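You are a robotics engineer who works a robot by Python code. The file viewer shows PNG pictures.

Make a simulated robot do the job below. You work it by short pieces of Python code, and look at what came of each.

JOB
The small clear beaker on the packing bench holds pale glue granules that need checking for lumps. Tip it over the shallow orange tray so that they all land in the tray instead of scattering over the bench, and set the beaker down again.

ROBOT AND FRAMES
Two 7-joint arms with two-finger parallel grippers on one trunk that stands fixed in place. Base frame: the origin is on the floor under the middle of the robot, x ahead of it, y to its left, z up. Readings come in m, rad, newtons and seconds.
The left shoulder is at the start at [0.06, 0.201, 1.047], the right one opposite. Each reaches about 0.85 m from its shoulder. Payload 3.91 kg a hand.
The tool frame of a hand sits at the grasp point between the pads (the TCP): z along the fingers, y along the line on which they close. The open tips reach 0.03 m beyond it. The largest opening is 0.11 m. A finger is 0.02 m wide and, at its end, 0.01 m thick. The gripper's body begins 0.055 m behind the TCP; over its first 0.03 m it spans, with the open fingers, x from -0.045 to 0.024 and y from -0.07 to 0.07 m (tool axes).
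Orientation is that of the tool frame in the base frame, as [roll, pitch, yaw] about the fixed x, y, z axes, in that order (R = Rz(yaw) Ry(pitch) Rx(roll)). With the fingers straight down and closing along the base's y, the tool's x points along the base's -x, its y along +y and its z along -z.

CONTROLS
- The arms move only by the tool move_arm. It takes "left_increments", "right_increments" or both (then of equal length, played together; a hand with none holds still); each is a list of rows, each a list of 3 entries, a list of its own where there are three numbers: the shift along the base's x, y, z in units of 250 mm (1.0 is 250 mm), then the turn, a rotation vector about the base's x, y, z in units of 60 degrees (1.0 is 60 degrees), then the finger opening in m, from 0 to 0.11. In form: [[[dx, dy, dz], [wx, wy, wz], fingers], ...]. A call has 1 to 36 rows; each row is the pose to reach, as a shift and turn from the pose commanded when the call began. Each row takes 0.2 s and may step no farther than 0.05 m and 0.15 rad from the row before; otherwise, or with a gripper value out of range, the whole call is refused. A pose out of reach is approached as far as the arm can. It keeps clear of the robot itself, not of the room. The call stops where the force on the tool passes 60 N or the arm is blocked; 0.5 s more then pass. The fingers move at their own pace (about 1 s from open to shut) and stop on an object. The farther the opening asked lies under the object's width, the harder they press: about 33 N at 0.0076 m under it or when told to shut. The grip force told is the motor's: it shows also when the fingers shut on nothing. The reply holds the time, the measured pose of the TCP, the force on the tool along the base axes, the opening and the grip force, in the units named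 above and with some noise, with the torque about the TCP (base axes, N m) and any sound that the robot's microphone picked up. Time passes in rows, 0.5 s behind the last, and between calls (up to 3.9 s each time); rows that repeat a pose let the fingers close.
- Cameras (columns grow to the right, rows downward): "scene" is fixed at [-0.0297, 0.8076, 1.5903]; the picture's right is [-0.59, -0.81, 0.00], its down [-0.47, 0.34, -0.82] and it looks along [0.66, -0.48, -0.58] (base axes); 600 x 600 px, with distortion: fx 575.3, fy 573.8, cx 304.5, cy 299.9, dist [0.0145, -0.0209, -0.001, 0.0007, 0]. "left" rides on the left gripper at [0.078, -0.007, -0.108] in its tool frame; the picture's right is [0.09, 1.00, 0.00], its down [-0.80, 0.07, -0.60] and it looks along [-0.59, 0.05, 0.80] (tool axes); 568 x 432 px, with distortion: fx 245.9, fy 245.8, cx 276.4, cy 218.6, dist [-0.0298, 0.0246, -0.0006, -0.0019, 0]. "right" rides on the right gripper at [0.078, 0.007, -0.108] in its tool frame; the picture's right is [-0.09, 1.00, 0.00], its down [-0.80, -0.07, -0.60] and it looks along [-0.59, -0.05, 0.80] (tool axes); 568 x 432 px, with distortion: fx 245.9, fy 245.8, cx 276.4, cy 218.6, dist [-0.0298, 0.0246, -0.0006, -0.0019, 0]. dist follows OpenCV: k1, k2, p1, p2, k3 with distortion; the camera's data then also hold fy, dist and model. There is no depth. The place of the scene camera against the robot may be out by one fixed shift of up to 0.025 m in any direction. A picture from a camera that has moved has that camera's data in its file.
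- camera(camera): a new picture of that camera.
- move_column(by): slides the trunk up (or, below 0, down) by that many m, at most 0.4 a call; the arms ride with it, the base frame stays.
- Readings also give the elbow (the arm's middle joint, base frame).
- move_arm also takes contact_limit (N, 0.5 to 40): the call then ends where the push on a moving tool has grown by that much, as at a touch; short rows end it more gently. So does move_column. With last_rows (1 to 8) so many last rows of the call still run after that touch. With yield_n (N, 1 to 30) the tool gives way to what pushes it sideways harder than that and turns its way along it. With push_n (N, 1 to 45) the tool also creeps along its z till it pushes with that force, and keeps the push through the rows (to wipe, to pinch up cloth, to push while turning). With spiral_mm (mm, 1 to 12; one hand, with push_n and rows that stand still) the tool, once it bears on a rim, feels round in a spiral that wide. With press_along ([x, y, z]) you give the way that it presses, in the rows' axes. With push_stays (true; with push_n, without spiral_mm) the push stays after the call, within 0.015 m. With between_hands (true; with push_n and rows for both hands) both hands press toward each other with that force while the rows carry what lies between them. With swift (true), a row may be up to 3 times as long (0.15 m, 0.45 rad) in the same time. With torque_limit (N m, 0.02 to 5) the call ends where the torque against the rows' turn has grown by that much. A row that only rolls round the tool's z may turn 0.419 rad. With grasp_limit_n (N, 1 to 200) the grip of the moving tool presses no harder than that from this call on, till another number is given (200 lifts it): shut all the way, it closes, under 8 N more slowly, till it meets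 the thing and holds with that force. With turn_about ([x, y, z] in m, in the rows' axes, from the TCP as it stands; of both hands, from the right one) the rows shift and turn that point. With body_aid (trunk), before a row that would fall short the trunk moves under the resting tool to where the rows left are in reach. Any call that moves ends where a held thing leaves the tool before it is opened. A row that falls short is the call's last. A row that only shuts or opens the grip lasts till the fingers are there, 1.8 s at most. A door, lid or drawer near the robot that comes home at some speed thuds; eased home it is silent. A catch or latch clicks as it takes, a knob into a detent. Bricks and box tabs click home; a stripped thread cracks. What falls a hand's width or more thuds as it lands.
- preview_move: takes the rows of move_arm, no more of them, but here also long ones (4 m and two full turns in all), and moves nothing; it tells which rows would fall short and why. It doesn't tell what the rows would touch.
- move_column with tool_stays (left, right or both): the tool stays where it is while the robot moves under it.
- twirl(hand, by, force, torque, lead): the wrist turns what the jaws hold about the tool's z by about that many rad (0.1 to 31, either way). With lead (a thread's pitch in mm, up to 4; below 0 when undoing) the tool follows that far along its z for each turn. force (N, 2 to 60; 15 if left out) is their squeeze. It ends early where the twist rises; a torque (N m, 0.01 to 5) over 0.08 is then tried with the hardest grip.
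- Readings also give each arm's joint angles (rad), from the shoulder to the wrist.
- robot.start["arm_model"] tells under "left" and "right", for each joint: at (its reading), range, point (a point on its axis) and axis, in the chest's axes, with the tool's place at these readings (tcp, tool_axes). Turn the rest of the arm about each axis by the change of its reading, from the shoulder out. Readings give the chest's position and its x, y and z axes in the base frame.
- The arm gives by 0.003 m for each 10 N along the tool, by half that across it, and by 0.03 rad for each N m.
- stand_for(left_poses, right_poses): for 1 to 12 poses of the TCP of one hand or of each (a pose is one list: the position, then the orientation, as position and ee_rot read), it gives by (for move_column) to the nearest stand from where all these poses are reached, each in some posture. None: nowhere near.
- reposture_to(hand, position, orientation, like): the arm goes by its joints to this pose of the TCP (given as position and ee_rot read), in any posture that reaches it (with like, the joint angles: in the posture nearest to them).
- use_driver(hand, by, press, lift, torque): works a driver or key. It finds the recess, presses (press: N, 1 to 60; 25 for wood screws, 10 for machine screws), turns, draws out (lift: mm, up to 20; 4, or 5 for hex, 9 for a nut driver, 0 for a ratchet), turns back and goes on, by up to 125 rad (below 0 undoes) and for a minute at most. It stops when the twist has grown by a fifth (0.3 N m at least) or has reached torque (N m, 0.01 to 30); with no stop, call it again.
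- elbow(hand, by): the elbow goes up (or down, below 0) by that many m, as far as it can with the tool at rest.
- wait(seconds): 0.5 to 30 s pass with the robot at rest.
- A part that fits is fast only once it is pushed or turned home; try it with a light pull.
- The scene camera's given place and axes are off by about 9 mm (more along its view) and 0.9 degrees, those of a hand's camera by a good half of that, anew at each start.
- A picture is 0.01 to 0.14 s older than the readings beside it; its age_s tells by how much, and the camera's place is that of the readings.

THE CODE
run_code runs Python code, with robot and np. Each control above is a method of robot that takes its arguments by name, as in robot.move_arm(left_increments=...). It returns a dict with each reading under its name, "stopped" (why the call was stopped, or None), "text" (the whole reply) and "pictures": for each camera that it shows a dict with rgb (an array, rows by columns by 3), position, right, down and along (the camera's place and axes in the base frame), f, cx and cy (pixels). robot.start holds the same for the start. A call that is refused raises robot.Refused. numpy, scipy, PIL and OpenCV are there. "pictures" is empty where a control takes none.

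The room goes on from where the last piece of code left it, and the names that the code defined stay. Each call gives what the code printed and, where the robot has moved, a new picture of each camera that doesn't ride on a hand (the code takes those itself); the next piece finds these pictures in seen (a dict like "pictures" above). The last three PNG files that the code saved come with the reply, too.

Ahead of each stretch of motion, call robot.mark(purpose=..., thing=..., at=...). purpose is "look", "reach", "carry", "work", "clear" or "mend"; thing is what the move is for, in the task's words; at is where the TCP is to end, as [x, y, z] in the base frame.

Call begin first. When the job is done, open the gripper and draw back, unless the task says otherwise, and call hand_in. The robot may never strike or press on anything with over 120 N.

Request:
begin()

```text
The code runs in /workdir/runs/start0.
time: 0.0
left_position: [0.3429, 0.3839, 1.258]
left_ee_rot: [-3.139, -0.003, -3.14]
left_ft_force: [-0.3, -0.9, -0.9]
left_wrist_torque: [0.01, 0.01, 0.02]
left_width: 0.1101
left_gripper_force: 0.0
left_joint angles: [0.168, -0.023, 0.066, 1.215, -0.367, 1.892, -0.227]
left_elbow: [0.0554, 0.3161, 1.3621]
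right_position: [0.3734, 0.0546, 1.1811]
right_ee_rot: [-3.14, -0.002, 3.139]
right_ft_force: [-0.6, -0.4, -0.7]
right_wrist_torque: [0.02, 0.02, 0.02]
right_width: 0.1099
right_gripper_force: 0.0
right_joint angles: [-0.915, 0.52, -0.101, 1.255, -0.187, 1.627, 0.834]
right_elbow: [0.162, -0.1776, 1.3671]
trunk travel left (down, up): [-0.491, 0.099]
chest position: [0.0006, 0.0012, 1.0468]
chest axes: [[1.0, 0.0, -0.0012], [0.0, 1.0, -0.001], [0.0012, 0.001, 1.0]]
at 0 s; pictures: scene
```

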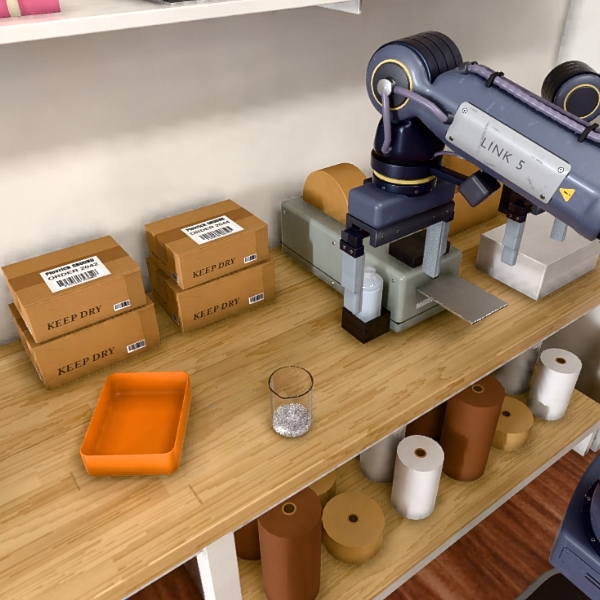

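```python
from PIL import Image
import json
print(robot.start.keys())
print(robot.start['arm_model'])
P={}
for c in ['scene','left','right']:
    r=robot.camera(camera=c)
    p=r['pictures'][c]; P[c]=p
    print(c,{k:v for k,v in p.items() if k!='rgb'})
    im=Image.fromarray(p['rgb']); im=im.resize((im.width*2,im.height*2),Image.LANCZOS); im.save(f'{c}0.png')
```

```text
dict_keys(['stopped', 'text', 'time', 'left_position', 'left_ee_rot', 'left_ft_force', 'left_wrist_torque', 'left_width', 'left_gripper_force', 'left_joint angles', 'left_elbow', 'right_position', 'right_ee_rot', 'right_ft_force', 'right_wrist_torque', 'right_width', 'right_gripper_force', 'right_joint angles', 'right_elbow', 'trunk travel left (down, up)', 'chest position', 'chest axes', 'pictures', 'arm_model'])
{'left': {'at': [0.1679, -0.02217, 0.06702, 1.2144, -0.36617, 1.89124, -0.22777], 'range': [[-2.25147, 2.25147], [-1.46608, 2.05949], [-2.56563, 2.56563], [0.03491, 2.6529], [-2.86234, 2.86234], [-2.00713, 2.00713], [-3.00197, 3.00197]], 'point': [[0.0589, 0.1453, -0.1507], [0.0587, 0.2004, 0.0005], [0.0564, 0.2347, 0.0959], [0.0509, 0.3148, 0.3185], [0.1432, 0.3361, 0.3501], [0.3393, 0.3815, 0.4172], [0.3394, 0.3816, 0.3472]], 'axis': [[-0.0012, 0.342, 0.9397], [-0.1668, 0.9265, -0.3374], [0.023, -0.3384, -0.9407], [-0.1004, 0.9354, -0.339], [-0.9242, -0.2139, -0.3165], [-0.2257, 0.9742, 0.0006], [-0.0014, -0.001, 1.0]], 'slides': [False, False, False, False, False, False, False], 'tcp': [0.3396, 0.3817, 0.2122], 'tool_axes': [[-1.0, 0.0001, -0.0014], [0.0001, 1.0, 0.001], [0.0014, 0.001, -1.0]]}, 'right': {'at': [-0.91438, 0.52028, -0.10071, 1.25524, -0.18623, 1.62665, 0.83462], 'range': [[-2.25147, 2.25147], [-1.46608, 2.05949], [-2.56563, 2.56563], [0.03491, 2.6529], [-2.86234, 2.86234],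 [-2.00713, 2.00713], [-3.00197, 3.00197]], 'point': [[0.0589, -0.1471, -0.151], [0.0587, -0.2024, 0.0001], [0.0894, -0.1952, 0.0965], [0.1609, -0.1783, 0.3214], [0.2278, -0.1045, 0.3272], [0.3701, 0.0524, 0.3394], [0.3702, 0.0525, 0.2694]], 'axis': [[0.0012, 0.3438, -0.9391], [-0.7924, 0.5731, 0.2089], [0.3022, 0.0714, 0.9506], [-0.7351, 0.6523, 0.1847], [0.6707, 0.7395, 0.0577], [-0.7407, 0.6718, -0.0002], [0.0014, 0.0013, -1.0]], 'slides': [False, False, False, False, False, False, False], 'tcp': [0.3704, 0.0527, 0.1344], 'tool_axes': [[-1.0, 0.0005, -0.0014], [0.0005, 1.0, 0.0013], [0.0014, 0.0013, -1.0]]}}
scene {'position': array([-0.0297,  0.8076,  1.5903]), 'right': array([-0.59  , -0.8074,  0.    ]), 'down': array([-0.4661,  0.3406, -0.8166]), 'along': array([ 0.6593, -0.4818, -0.5773]), 'f': 575.3, 'cx': 304.5, 'cy': 299.9, 'fy': 573.8, 'dist': array([ 0.0145, -0.0209, -0.001 ,  0.0007,  0.    ]), 'model': 'radial', 'age_s': 0.085}
left {'position': array([0.2648, 0.3766, 1.3659]), 'right': array([-0.0871,  0.9962, -0.0013]), 'down': array([0.8014, 0.0709, 0.5939]), 'along': array([ 0.5917,  0.0507, -0.8046]), 'f': 245.9, 'cx': 276.4, 'cy': 218.6, 'fy': 245.8, 'dist': array([-0.0298,  0.0246, -0.0006, -0.0019,  0.    ]), 'model': 'radial', 'age_s': 0.039}
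right {'position': array([0.2951, 0.0625, 1.2889]), 'right': array([8.95e-02, 9.96e-01, 1.00e-04]), 'down': array([ 0.8014, -0.072 ,  0.5938]), 'along': array([ 0.5914, -0.053 , -0.8046]), 'f': 245.9, 'cx': 276.4, 'cy': 218.6, 'fy': 245.8, 'dist': array([-0.0298,  0.0246, -0.0006, -0.0019,  0.    ]), 'model': 'radial', 'age_s': 0.053}
at 0 s; pictures: scene0.png, left0.png, right0.png
```

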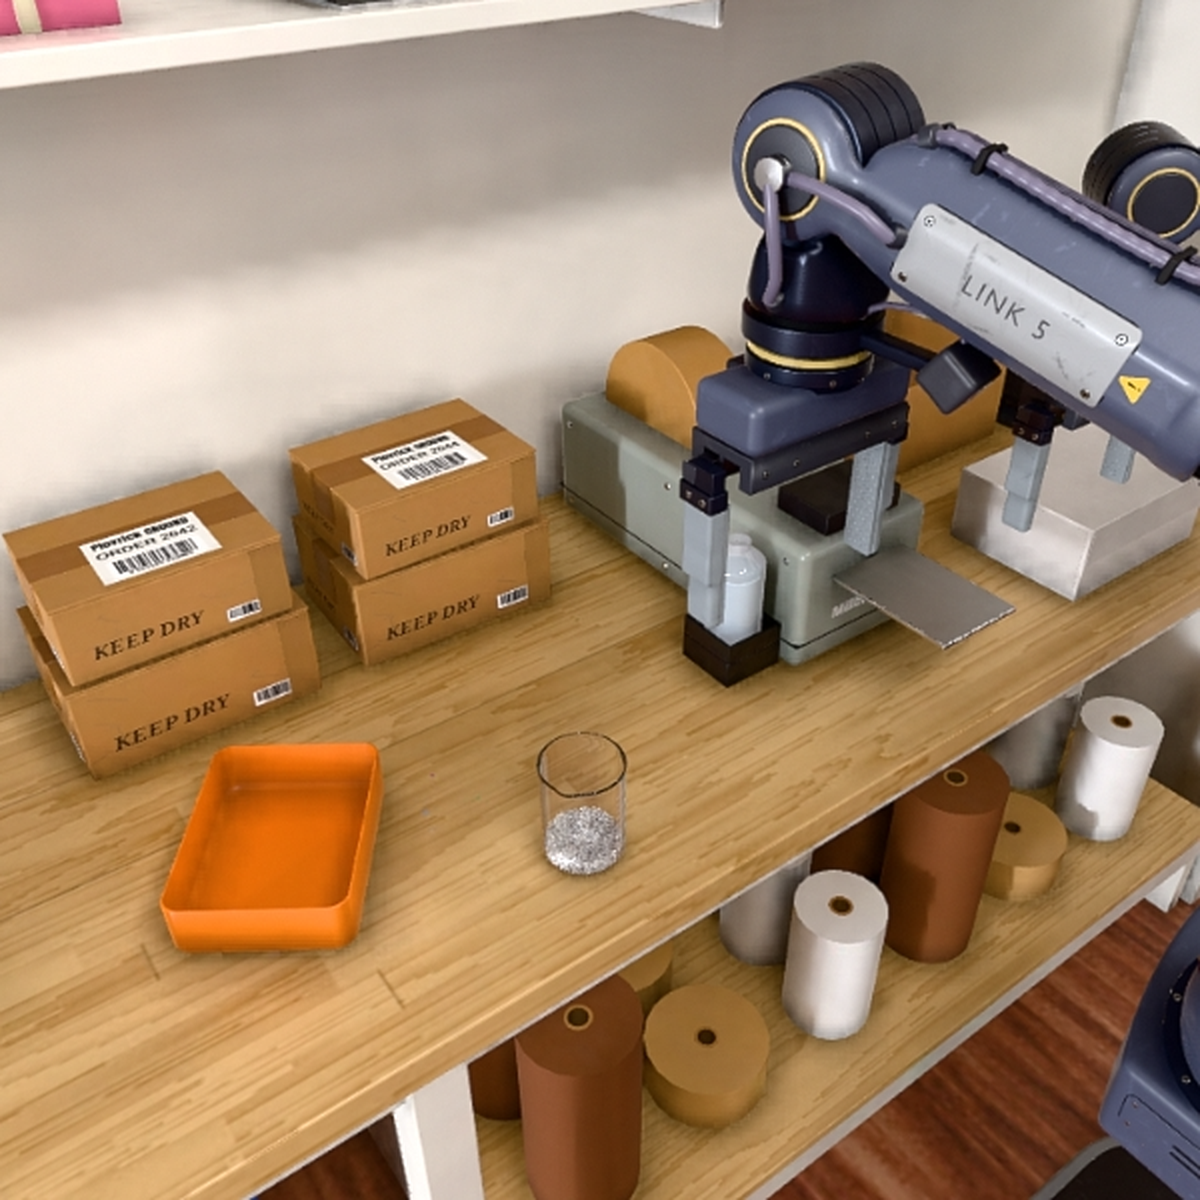

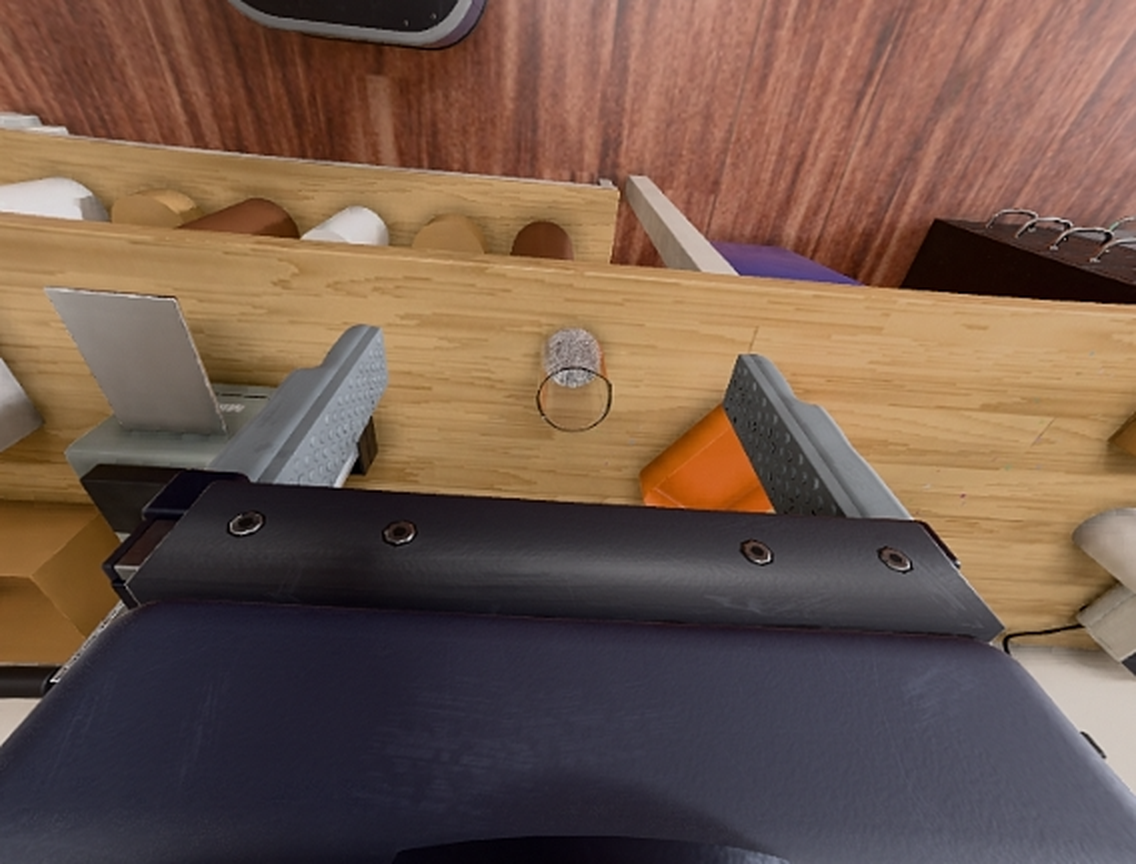

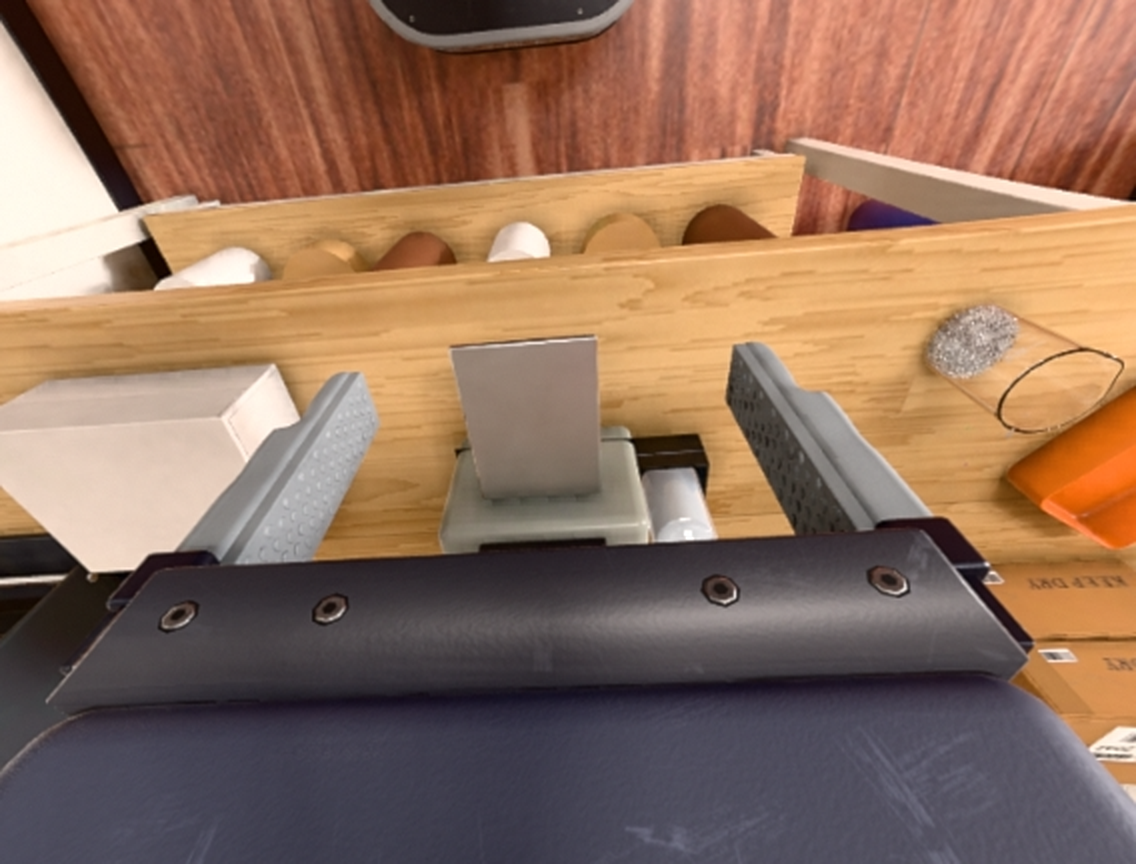

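```python
import cv2
from PIL import ImageDraw
def K(p): return np.array([[p['f'],0,p['cx']],[0,p.get('fy',p['f']),p['cy']],[0,0,1.]])
def Rc(p): return np.array([p['right'],p['down'],p['along']]).T
def ray(p,u,v):
    n=cv2.undistortPoints(np.array([[[u,v]]],float),K(p),np.array(p['dist'],float))[0,0]
    d=Rc(p)@np.array([n[0],n[1],1.]); return np.array(p['position'],float),d/np.linalg.norm(d)
def proj(p,X):
    X=np.atleast_2d(X).astype(float)
    c=(np.linalg.inv(Rc(p))@(X-p['position']).T).T
    uv,_=cv2.projectPoints(c,np.zeros(3),np.zeros(3),K(p),np.array(p['dist'],float)); return uv[:,0]
def tri(obs):
    A=np.zeros((3,3));b=np.zeros(3); rs=[]
    for p,u,v in obs:
        o,d=ray(p,u,v); M=np.eye(3)-np.outer(d,d);A+=M;b+=M@o; rs.append((o,M))
    X=np.linalg.solve(A,b); return X,[round(float(np.linalg.norm(M@(X-o))),4) for o,M in rs]
def onz(p,u,v,z):
    o,d=ray(p,u,v); return o+d*(z-o[2])/d[2]
def crop(p,box,s,name,pts=None,grid=10):
    im=Image.fromarray(p['rgb']).crop(box); im=im.resize((im.width*s,im.height*s),Image.BICUBIC)
    d=ImageDraw.Draw(im)
    if grid:
        for x in range((box[0]//grid+1)*grid,box[2],grid):
            X=(x-box[0]+.5)*s; d.line([X,0,X,8],fill=(0,0,255)); d.text((X-8,10),str(x),fill=(0,0,255))
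        for y in range((box[1]//grid+1)*grid,box[3],grid):
            Y=(y-box[1]+.5)*s; d.line([0,Y,8,Y],fill=(0,0,255)); d.text((10,Y-5),str(y),fill=(0,0,255))
    if pts is not None:
        for u,v in pts:
            X=(u-box[0]+.5)*s;Y=(v-box[1]+.5)*s; d.ellipse([X-1.5,Y-1.5,X+1.5,Y+1.5],fill=(0,255,0))
    im.save(name)
crop(P['scene'],(250,350,340,450),10,'a.png')
crop(P['left'],(250,150,330,230),12,'b.png')
crop(P['right'],(450,140,568,290),7,'c.png')
print(tri([(P['scene'],291,382),(P['left'],287,199),(P['right'],530,195)]))
print(tri([(P['scene'],291.5,418),(P['left'],286.5,179),(P['right'],486.5,170.5)]))
```

```text
(array([0.51812365, 0.42708986, 0.96370804]), [0.006, 0.01, 0.0067])
(array([0.52035086, 0.42659634, 0.87607554]), [0.0048, 0.008, 0.004])
at 0 s; pictures: a.png, b.png, c.png
```

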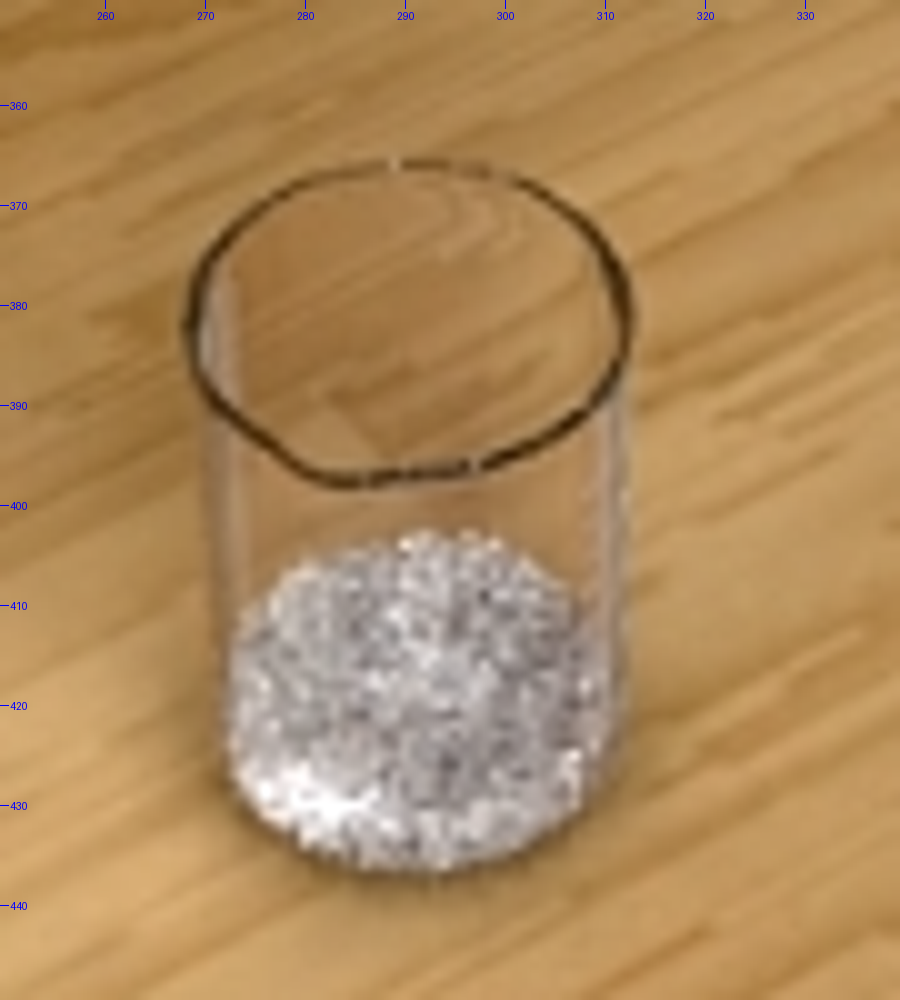

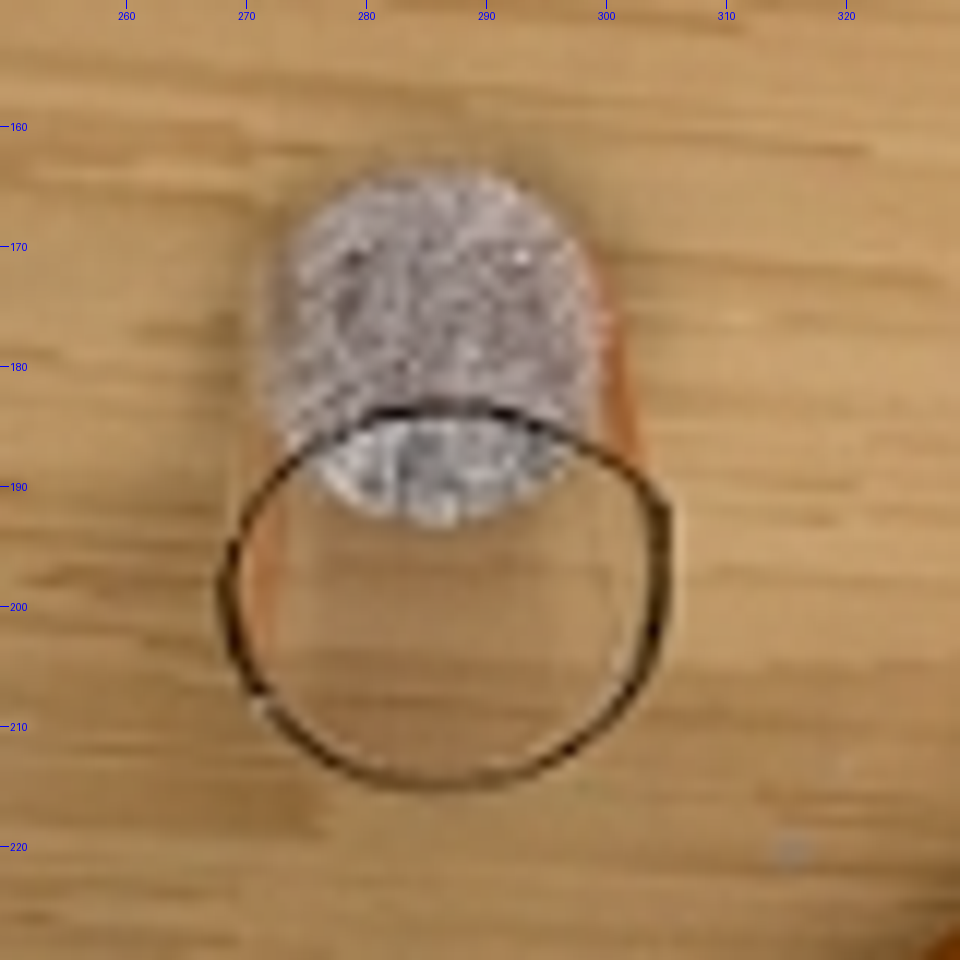

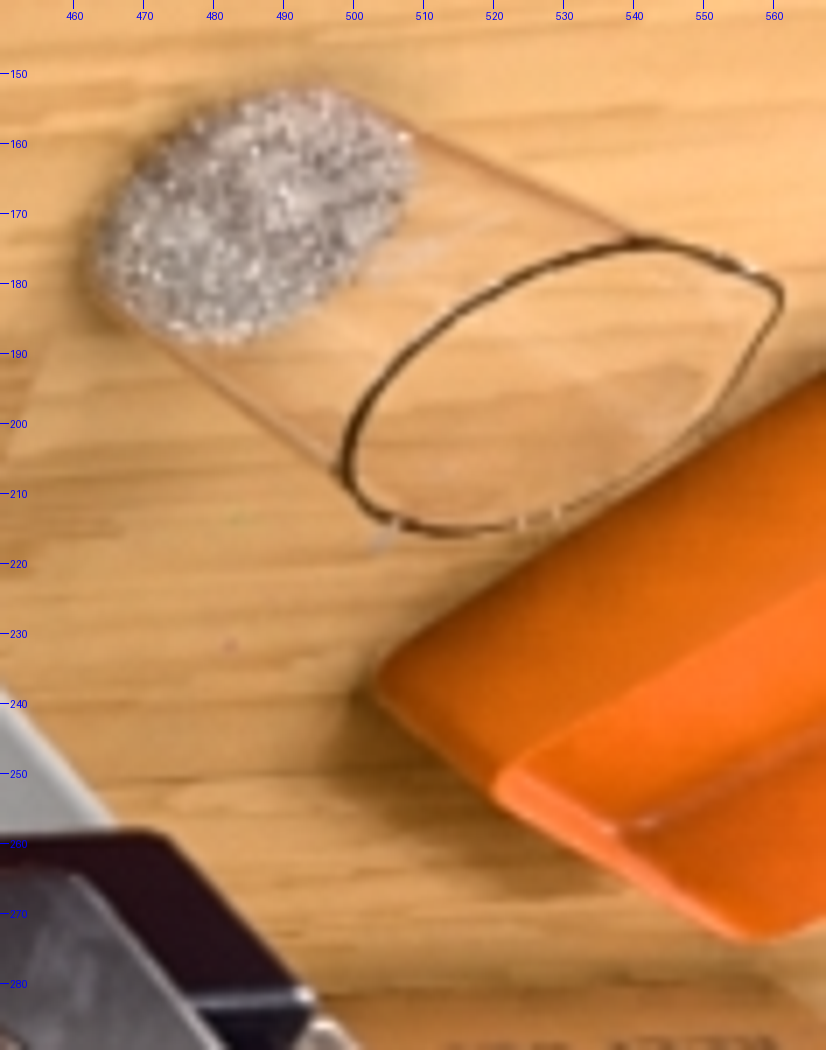

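```python
crop(P['scene'],(60,350,240,490),6,'a.png')
crop(P['scene'],(320,200,600,360),5,'b.png')
crop(P['left'],(290,150,420,270),8,'c.png')
```

```text
at 0 s; pictures: a.png, b.png, c.png
```

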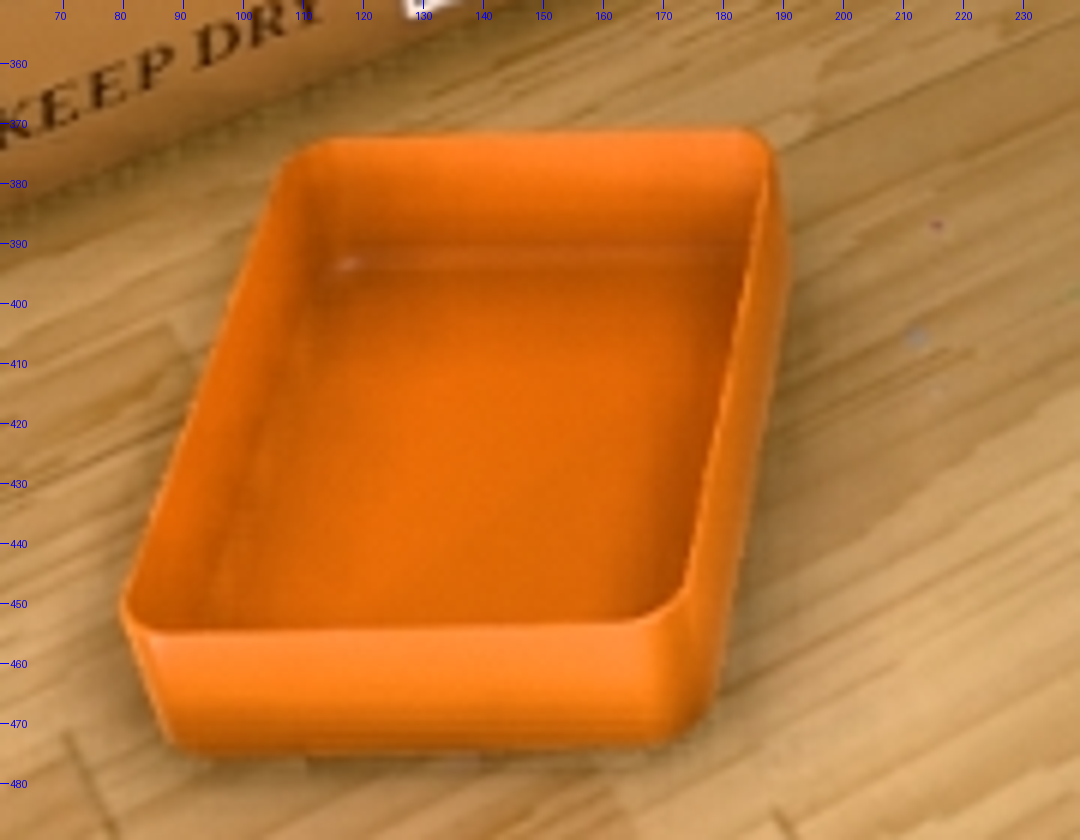

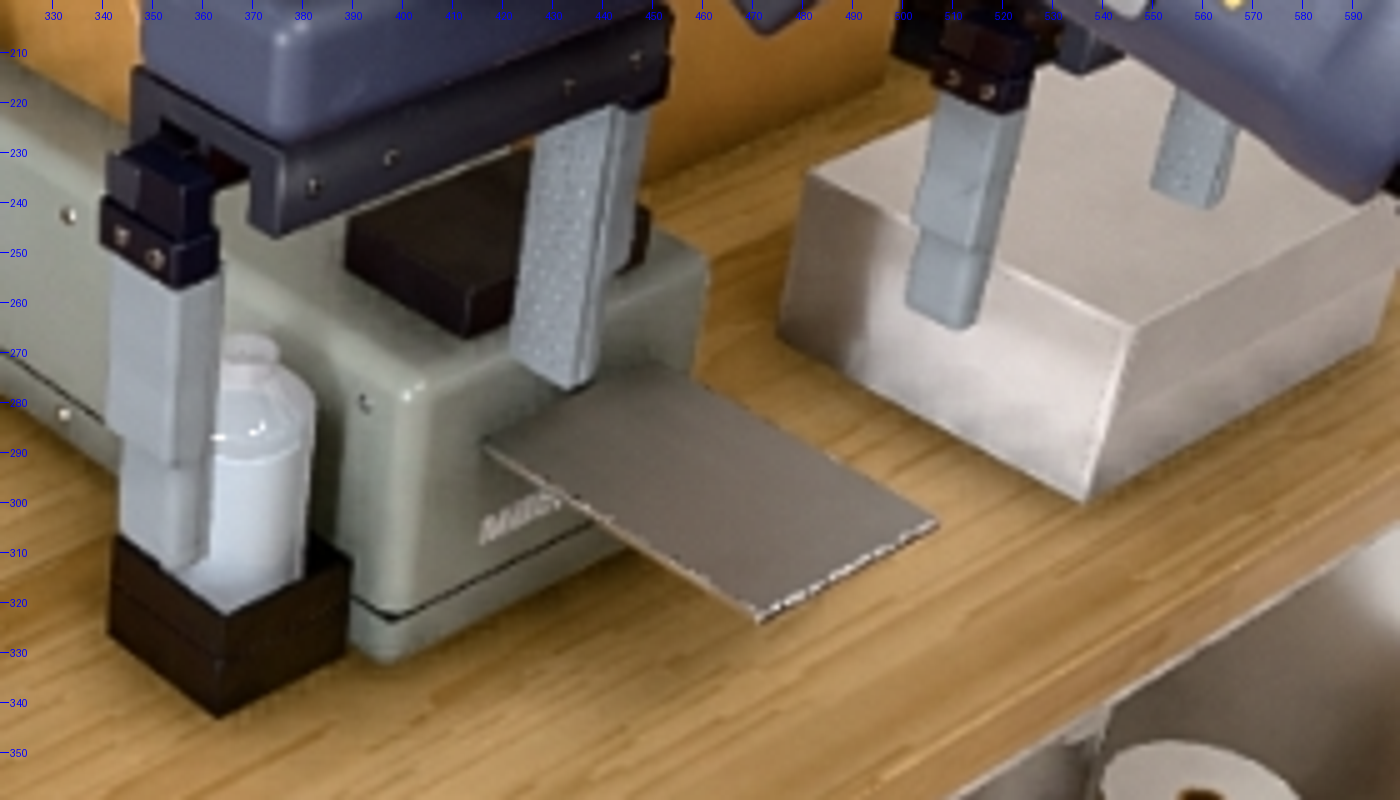

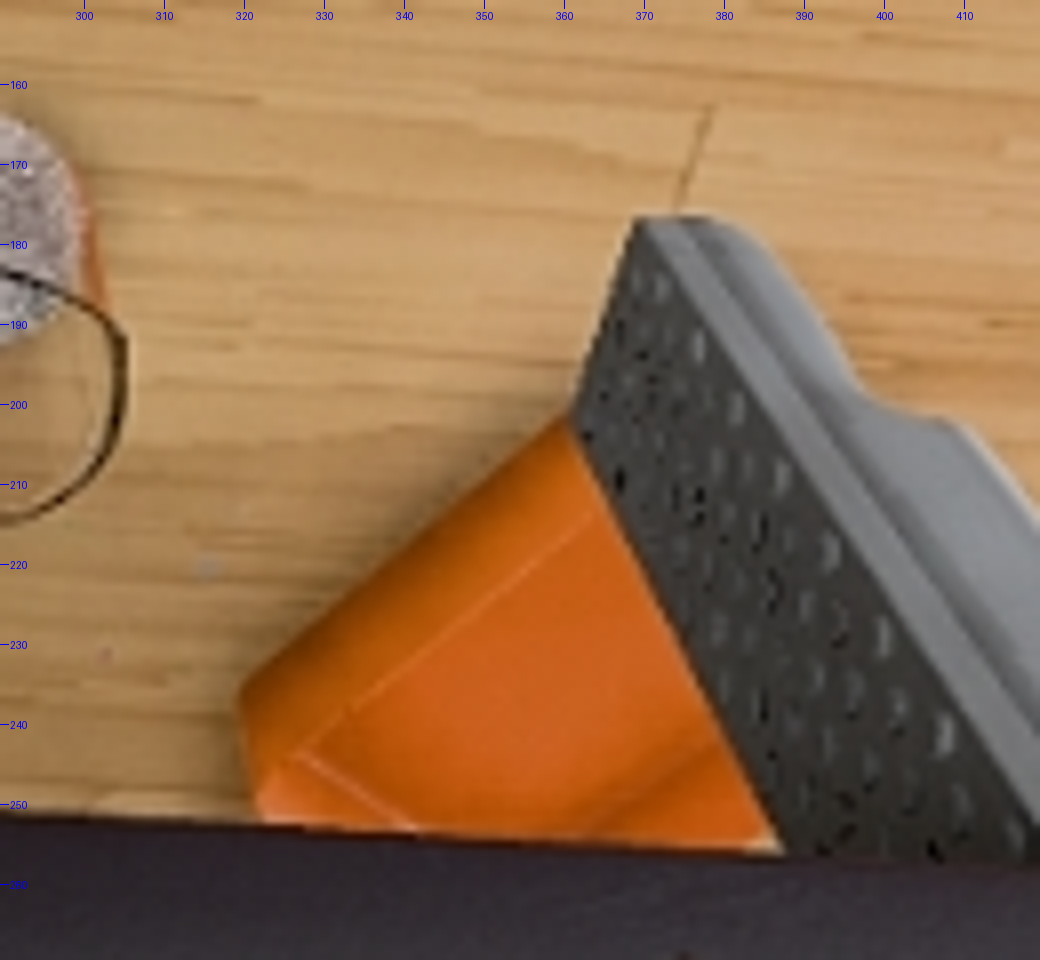

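```python
crop(P['left'],(10,110,210,260),6,'a2.png')
crop(P['right'],(160,130,400,290),5,'b2.png')
```

```text
at 0 s; pictures: a2.png, b2.png
```

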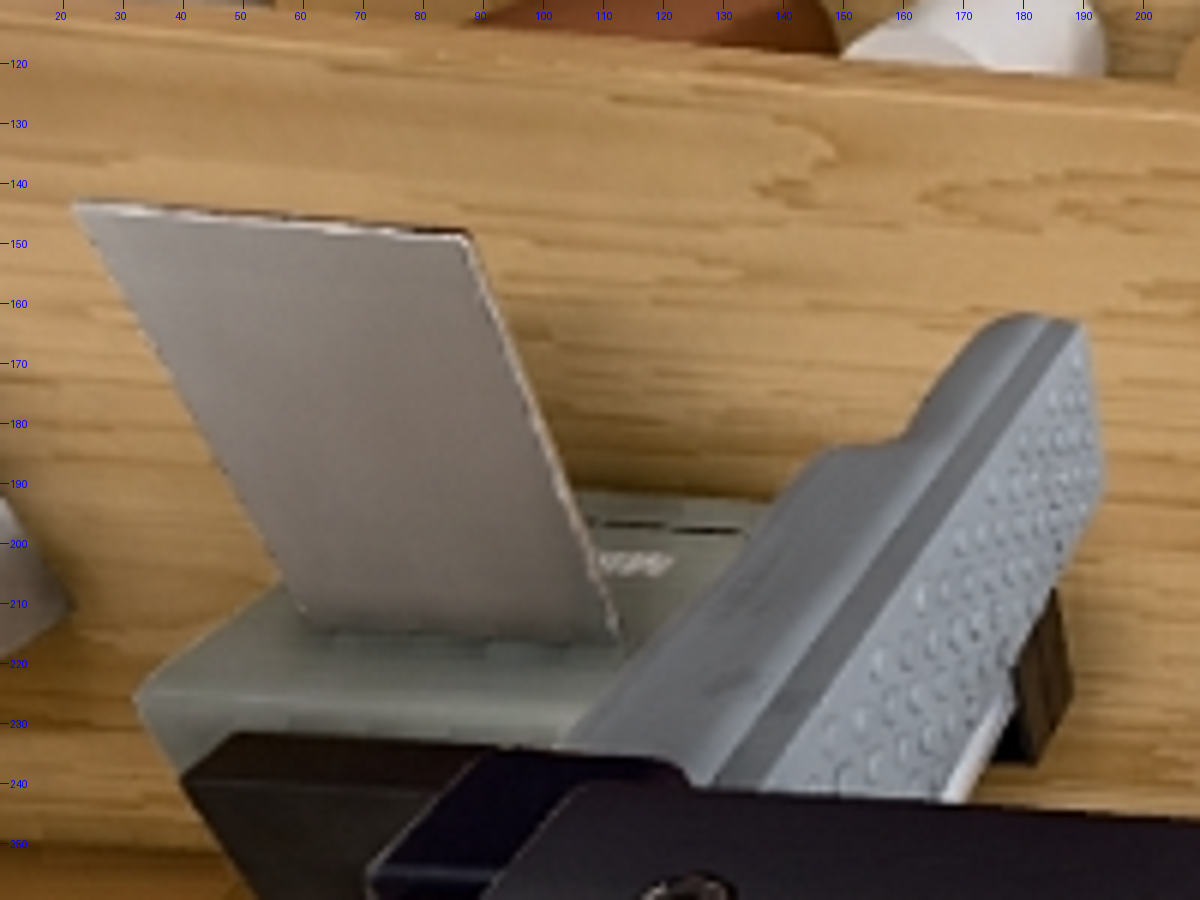

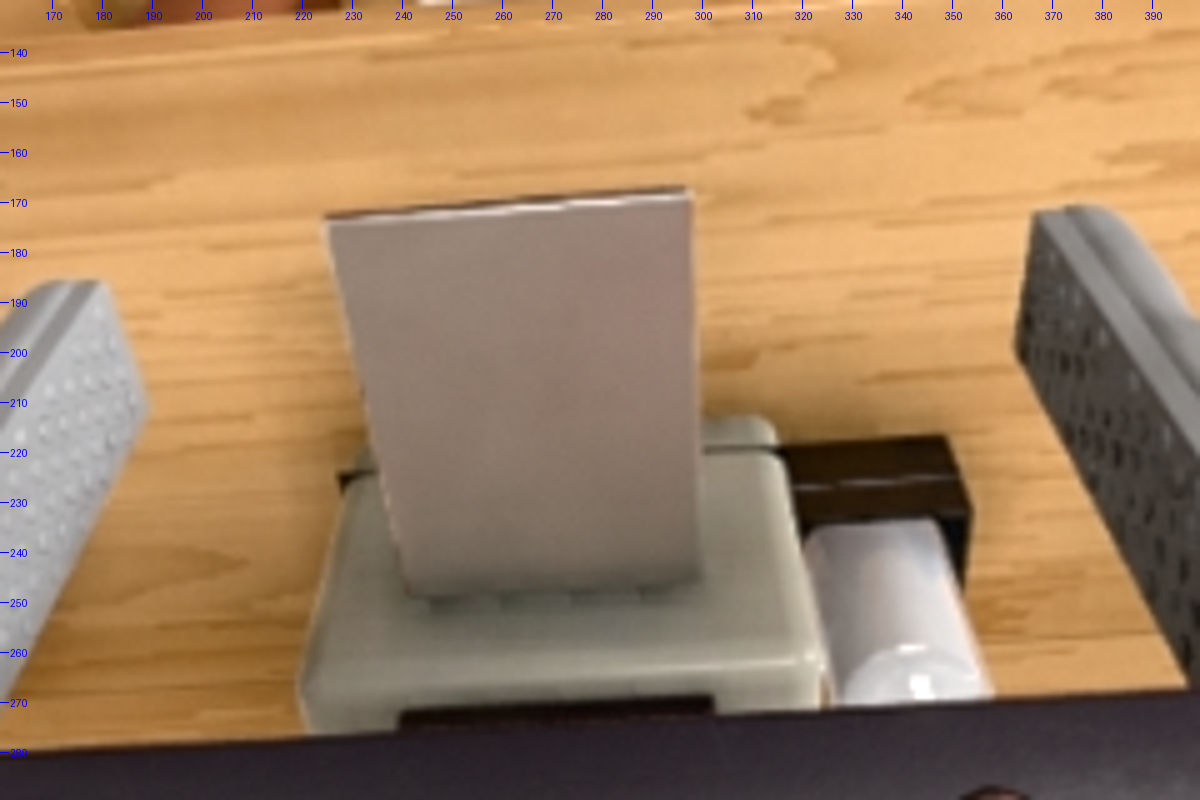

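```python
from scipy.optimize import least_squares
from scipy.spatial.transform import Rotation as R
S=robot.start
def Rt(e): return R.from_euler('xyz',e).as_matrix()
TL=(np.array(S['left_position']),Rt(S['left_ee_rot'])); TR=(np.array(S['right_position']),Rt(S['right_ee_rot']))
def adj(p,d):
    q=dict(p); M=Rc(p); U,_,V=np.linalg.svd(M); M=U@V
    q['position']=p['position']+M@d[:3]; M2=M@R.from_rotvec(d[3:]).as_matrix()
    q['right'],q['down'],q['along']=M2.T; return q
pts={'A':({'scene':(212.3,406),'left':(315.4,220.3),'right':(504,217)},1),
'B':({'scene':(215.5,387),'left':(302.6,231.3),'right':(482.2,231.8)},1),
'C':({'scene':(507,304.3),'left':(21.8,143.5),'right':(224.5,173.3)},0),
'D':({'scene':(471.6,323.8),'left':(87.3,148.6),'right':(297.5,167.8)},0),
'E':({'scene':(416,288),'left':(112.7,216),'right':(299.5,246)},0),
'F':({'scene':(363.3,343),'left':(185.3,207.5),'right':(348.7,216.7)},1),
'G':({'scene':(364.7,322.3),'left':(188.3,224),'right':(353.8,231.3)},0)}
known=[('left',TL,(.01,-.055,.03),(189.7,163)),('left',TL,(-.01,-.055,.03),(193.8,190)),('left',TL,(.01,.055,.03),(369,176.6)),('left',TL,(-.01,.055,.03),(361,201)),
('right',TR,(.01,-.055,.03),(180,185.7)),('right',TR,(-.01,-.055,.03),(189,211)),('right',TR,(.01,.055,.03),(366.3,172)),('right',TR,(-.01,.055,.03),(362.5,200)),
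('scene',TL,(-.01,-.055,.03),(422,271.5)),('scene',TL,(.01,-.055,.03),(433,277.5)),('scene',TL,(.01,.055,.03),(361.5,310.5)),
('scene',TR,(-.01,-.055,.03),(549.5,237)),('scene',TR,(.01,-.055,.03),(560,241.5))]
for c,T,x,uv in known: print(c,proj(P[c],T[0]+T[1]@np.array(x))[0].round(1),uv)
rim={'scene':[(290,365.8),(280,367.8),(272,373.8),(268.6,381),(300,367.2),(308,372),(312,380),(310.5,388),(304,393.3),(297,396)],
'left':[(286,183.4),(279,184.8),(272,189.6),(268.4,198),(270.5,206.5),(277,213),(286,215.1),(295,213),(302,207),(293,184.8)],
'right':[(540,174.2),(530,176.3),(520,180.7),(510,188),(501,198.5),(499,206),(503,213.5),(513,215.6),(526,213.7),(540,207)]}
def circ_res(p,uvs,c,r):
    out=[]
    for u,v in uvs:
        X=onz(p,u,v,c[2]); out.append((np.linalg.norm(X[:2]-c[:2])-r)*p['f']/np.linalg.norm(X-p['position']))
    return out
names=list(pts); cams=['scene','left','right']
x0=np.concatenate([np.zeros(18)]+[tri([(P[c],*uv) for c,uv in pts[n][0].items()])[0] for n in names]+[[0.87,0.52,0.427,0.964,0.034]])
def res(x):
    Q={c:adj(P[c],x[6*i:6*i+6]) for i,c in enumerate(cams)}; r=[]
    r+=list(x[:3]/0.012)+list(x[3:6]/0.012)
    for i in (1,2): r+=list(x[6*i:6*i+3]/0.004)+list(x[6*i+3:6*i+6]/0.007)
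    for j,n in enumerate(names):
        X=x[18+3*j:21+3*j]
        for c,uv in pts[n][0].items(): r+=list((proj(Q[c],X)[0]-uv)/0.6)
        if pts[n][1]: r.append((X[2]-x[-5])/0.0007)
    for c,T,xx,uv in known: r+=list((proj(Q[c],T[0]+T[1]@np.array(xx))[0]-uv)/1.8)
    for c in cams: r+=list(np.array(circ_res(Q[c],rim[c],x[-4:-1],x[-1]))/0.5)
    return np.array(r)
s=least_squares(res,x0,x_scale=0.01); x=s.x
np.set_printoptions(precision=4,suppress=True,linewidth=150)
print(x[:18].reshape(3,6)); print(x[18:-5].reshape(-1,3)); print(x[-5:], s.cost, len(s.fun))
print(np.sqrt(np.diag(np.linalg.inv(s.jac.T@s.jac)))[-5:])
print(s.fun.round(1))
DC={c:x[6*i:6*i+6].copy() for i,c in enumerate(cams)}
Q={c:adj(P[c],DC[c]) for c in cams}
```

```text
left [188.3 168.1] (189.7, 163)
left [192.2 196.3] (193.8, 190)
left [365.4 182. ] (369, 176.6)
left [356.6 208.1] (361, 201)
right [186.4 182.6] (180, 185.7)
right [195.4 208.8] (189, 211)
right [363.4 168.6] (366.3, 172)
right [359.7 196.6] (362.5, 200)
scene [438.4 262. ] (422, 271.5)
scene [451.  269.1] (433, 277.5)
scene [381.7 301.2] (361.5, 310.5)
scene [562.4 231.2] (549.5, 237)
scene [573.7 236.1] (560, 241.5)
[[ 0.0319 -0.0129 -0.0165 -0.0046 -0.0181  0.0013]
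 [-0.0015  0.0048  0.0006  0.0036 -0.0026  0.0086]
 [ 0.0028 -0.0038  0.008  -0.0043 -0.0088 -0.0109]]
[[ 0.6356  0.5071  0.8651]
 [ 0.6744  0.4797  0.8651]
 [ 0.4404 -0.0223  0.9747]
 [ 0.4401  0.0771  0.9744]
 [ 0.5807  0.0754  0.9745]
 [ 0.6122  0.1818  0.866 ]
 [ 0.6167  0.1869  0.9148]]
[0.8654 0.518  0.4163 0.9647 0.0356] 210.68999556359336 119
[0.0044 0.0022 0.0016 0.0028 0.0003]
[  2.7  -1.1  -1.4  -0.4  -1.5   0.1  -0.4   1.2   0.2   0.5  -0.4   1.2   0.7  -1.    2.   -0.6  -1.3  -1.6   0.6  -0.9   1.1   0.9   0.1  -0.7
  -0.4   0.9  -0.5   1.2   1.    0.1  -0.3  -0.4   2.5  -0.    0.8   1.9   0.2  -0.6   1.    0.1   0.4   1.7   0.   -0.9   1.6  -0.3   1.    3.5
  -0.1  -2.4  -2.2  -0.4   0.6  -4.1  -1.8   1.3   0.9  -8.4   2.  -10.7  -9.1   2.8   4.6   0.5  -0.7   0.4   0.3  -0.4  -1.3  -0.8   0.1  -0.2
  -0.4   0.3   0.7   0.1   0.1  -0.2   0.8  -1.1  -0.6  -0.6   0.1   0.   -0.3   0.4  -0.    0.7   0.2   0.6   1.   -0.2   0.2  -0.   -1.2  -1.7
   0.3  -0.    0.3   0.6   1.1   1.1   0.4  -0.4   0.3  -0.   -0.8  -1.6  -1.    0.3   0.5   0.3  -0.7  -0.3  -0.3   0.3   0.    0.8   0.3]
at 0 s; pictures: none, as the robot has not moved
```

```python
del pts['F'][0]['left']; del pts['G'][0]['left']
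def res2(x):
    r=res(x); r[:3]*=0.012/0.016; return r
s=least_squares(res2,x0,x_scale=0.01,loss='soft_l1'); x=s.x
print(x[:18].reshape(3,6)); print(x[18:-5].reshape(-1,3)); print(x[-5:], s.cost, len(s.fun))
print(np.sqrt(np.diag(np.linalg.inv(s.jac.T@s.jac)))[-5:])
print(s.fun.round(1))
DC={c:x[6*i:6*i+6].copy() for i,c in enumerate(cams)}
Q={c:adj(P[c],DC[c]) for c in cams}
zb=x[-5]; bc=x[-4:-1].copy(); br=x[-1]
th=np.linspace(0,2*np.pi,60)
def circ(c,r,z): return np.c_[c[0]+r*np.cos(th),c[1]+r*np.sin(th),z+0*th]
crop(P['scene'],(250,350,340,450),8,'a.png',np.r_[proj(Q['scene'],circ(bc,br,bc[2])),proj(Q['scene'],circ(bc,br,zb))])
crop(P['right'],(450,140,568,290),6,'c.png',np.r_[proj(Q['right'],circ(bc,br,bc[2])),proj(Q['right'],circ(bc,br,zb))])
for c,uv in [('scene',(282,397.5)),('left',(304.5,191.5)),('right',(561,181))]:
    X=onz(Q[c],*uv,bc[2]); d=X-bc; print('spout',c,d,np.degrees(np.arctan2(d[1],d[0])),np.linalg.norm(d))
# tray
top={'scene':[(120,372.2),(150,371.3),(178,370.8),(186,381),(180,416),(174.5,444),(160,453.2),(125,454),(90,454.8),(81,446),(92,415),(105,381)],
     'left':[(330,240.7),(345,228.6),(362,215)],'right':[(530,244),(545,235),(562,225),(530,258.5),(550,271)]}
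bot={'scene':[(95,475.6),(130,474.6),(165,473.5),(180,458),(186,425),(190.5,398)],'left':[(325,230.5),(340,218),(355,205.5)],'right':[(510,229),(530,216),(560,197)]}
def sd(X,c,yaw,a,b,rr=0.012):
    d=X[:2]-c; u=abs(d@[np.cos(yaw),np.sin(yaw)]); v=abs(d@[-np.sin(yaw),np.cos(yaw)])
    q=np.array([u-a+rr,v-b+rr]); return np.linalg.norm(np.maximum(q,0))+min(q.max(),0)-rr
def rt(t):
    r=[]
    for c in top: r+=[sd(onz(Q[c],u,v,t[5]),t[:2],t[2],t[3],t[4]) for u,v in top[c]]
    for c in bot: r+=[sd(onz(Q[c],u,v,zb),t[:2],t[2],t[3]-t[6],t[4]-t[6]) for u,v in bot[c]]
    return np.array(r)
c0=onz(Q['scene'],138,412,zb+.04)
st=least_squares(rt,[c0[0],c0[1],-0.6,0.1,0.07,zb+.045,0.003]); print(st.x,np.degrees(st.x[2]),st.fun.round(4))
tray=st.x
for n,uv in [('box1 near-left',(47,390)),('box1 near right',(160,343)),('box2 nl',(183,333)),('box2 nr',(276,298)),('edge',(200,549)),('edge',(400,427)),('edge',(550,335))]:
    print(n,onz(Q['scene'],*uv,zb))
for uv in [(100,120),(280,133),(450,146)]: print('edge L',onz(Q['left'],*uv,zb))
```

```text
[[ 0.0222 -0.0129 -0.0002 -0.0026 -0.0023  0.0055]
 [-0.001   0.0033  0.0009 -0.0008 -0.0055  0.0059]
 [ 0.0012 -0.002   0.0076  0.0049 -0.     -0.0047]]
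[[ 0.627   0.5014  0.8772]
 [ 0.6646  0.4741  0.8771]
 [ 0.4378 -0.0196  0.9785]
 [ 0.4378  0.0787  0.9784]
 [ 0.575   0.0771  0.9796]
 [ 0.5992  0.1826  0.8776]
 [ 0.5986  0.1814  0.9279]]
[0.8773 0.5139 0.4137 0.9722 0.035 ] 14.702027151743454 115
[0.0051 0.0025 0.0019 0.0032 0.0004]
[ 1.4 -0.8 -0.  -0.2 -0.2  0.5 -0.2  0.8  0.2 -0.1 -0.8  0.8  0.3 -0.5  1.9  0.7 -0.  -0.7  0.1 -0.5  0.3  0.1  0.1 -0.4 -0.2  0.2 -0.3  0.   0.
  0.3  0.  -0.2  0.3 -0.3  0.3 -0.6 -0.   0.4 -0.5 -0.  -0.2 -0.2 -0.  -0.  -0.3 -0.2 -0.2  0.9  0.  -1.6 -0.7  0.5 -0.8 -0.2  0.4  0.5  1.1  0.1
  1.4  0.4 -0.2  0.4  0.7 -0.2 -0.6 -0.6  0.8  0.  -0.5  0.4  0.7 -0.1 -0.6 -0.3  0.2 -0.5 -0.5  0.2  0.2  0.6  0.4  0.  -0.3  0.4 -0.1  0.5  0.5
 -1.  -0.6  0.2 -0.8 -1.3  0.4 -0.1  0.1  0.2  0.3  0.1 -0.7 -1.1  0.2  0.4  0.  -0.6 -0.9  0.5  0.7  0.6 -0.2  0.2  0.1  0.3 -0.2  0.8  0.7]
spout scene [-0.0222  0.0314  0.    ] 125.2366128104775 0.0384534907597098
spout left [-0.0209  0.0314 -0.    ] 123.67774047786726 0.037683789733896765
spout right [-0.0218  0.0319  0.    ] 124.34399645365679 0.038596788644181
[ 0.6446  0.6208 -0.6022  0.0892  0.0696  0.9269  0.0024] -34.50425639595823 [ 0.0006  0.001   0.0005 -0.0017 -0.0001 -0.0001  0.     -0.0003 -0.0006 -0.      0.0005 -0.0005  0.0004  0.0006  0.0006  0.0002  0.0004  0.0006
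 -0.0016 -0.0005  0.0004  0.0004  0.0002  0.0019  0.0019  0.0011 -0.0005 -0.0006 -0.0007 -0.0005 -0.0013 -0.0023]
box1 near-left [0.8366 0.7197 0.8773]
box1 near right [0.8381 0.5018 0.8773]
box2 nl [0.8398 0.4512 0.8773]
box2 nr [0.8296 0.2327 0.8773]
edge [0.4019 0.6439 0.8773]
edge [0.3992 0.2755 0.8773]
edge [ 0.3977 -0.1322  0.8773]
edge L [0.4217 0.0475 0.8773]
edge L [0.4191 0.3941 0.8773]
edge L [0.4161 0.7441 0.8773]
at 0 s; pictures: a.png, c.png
```

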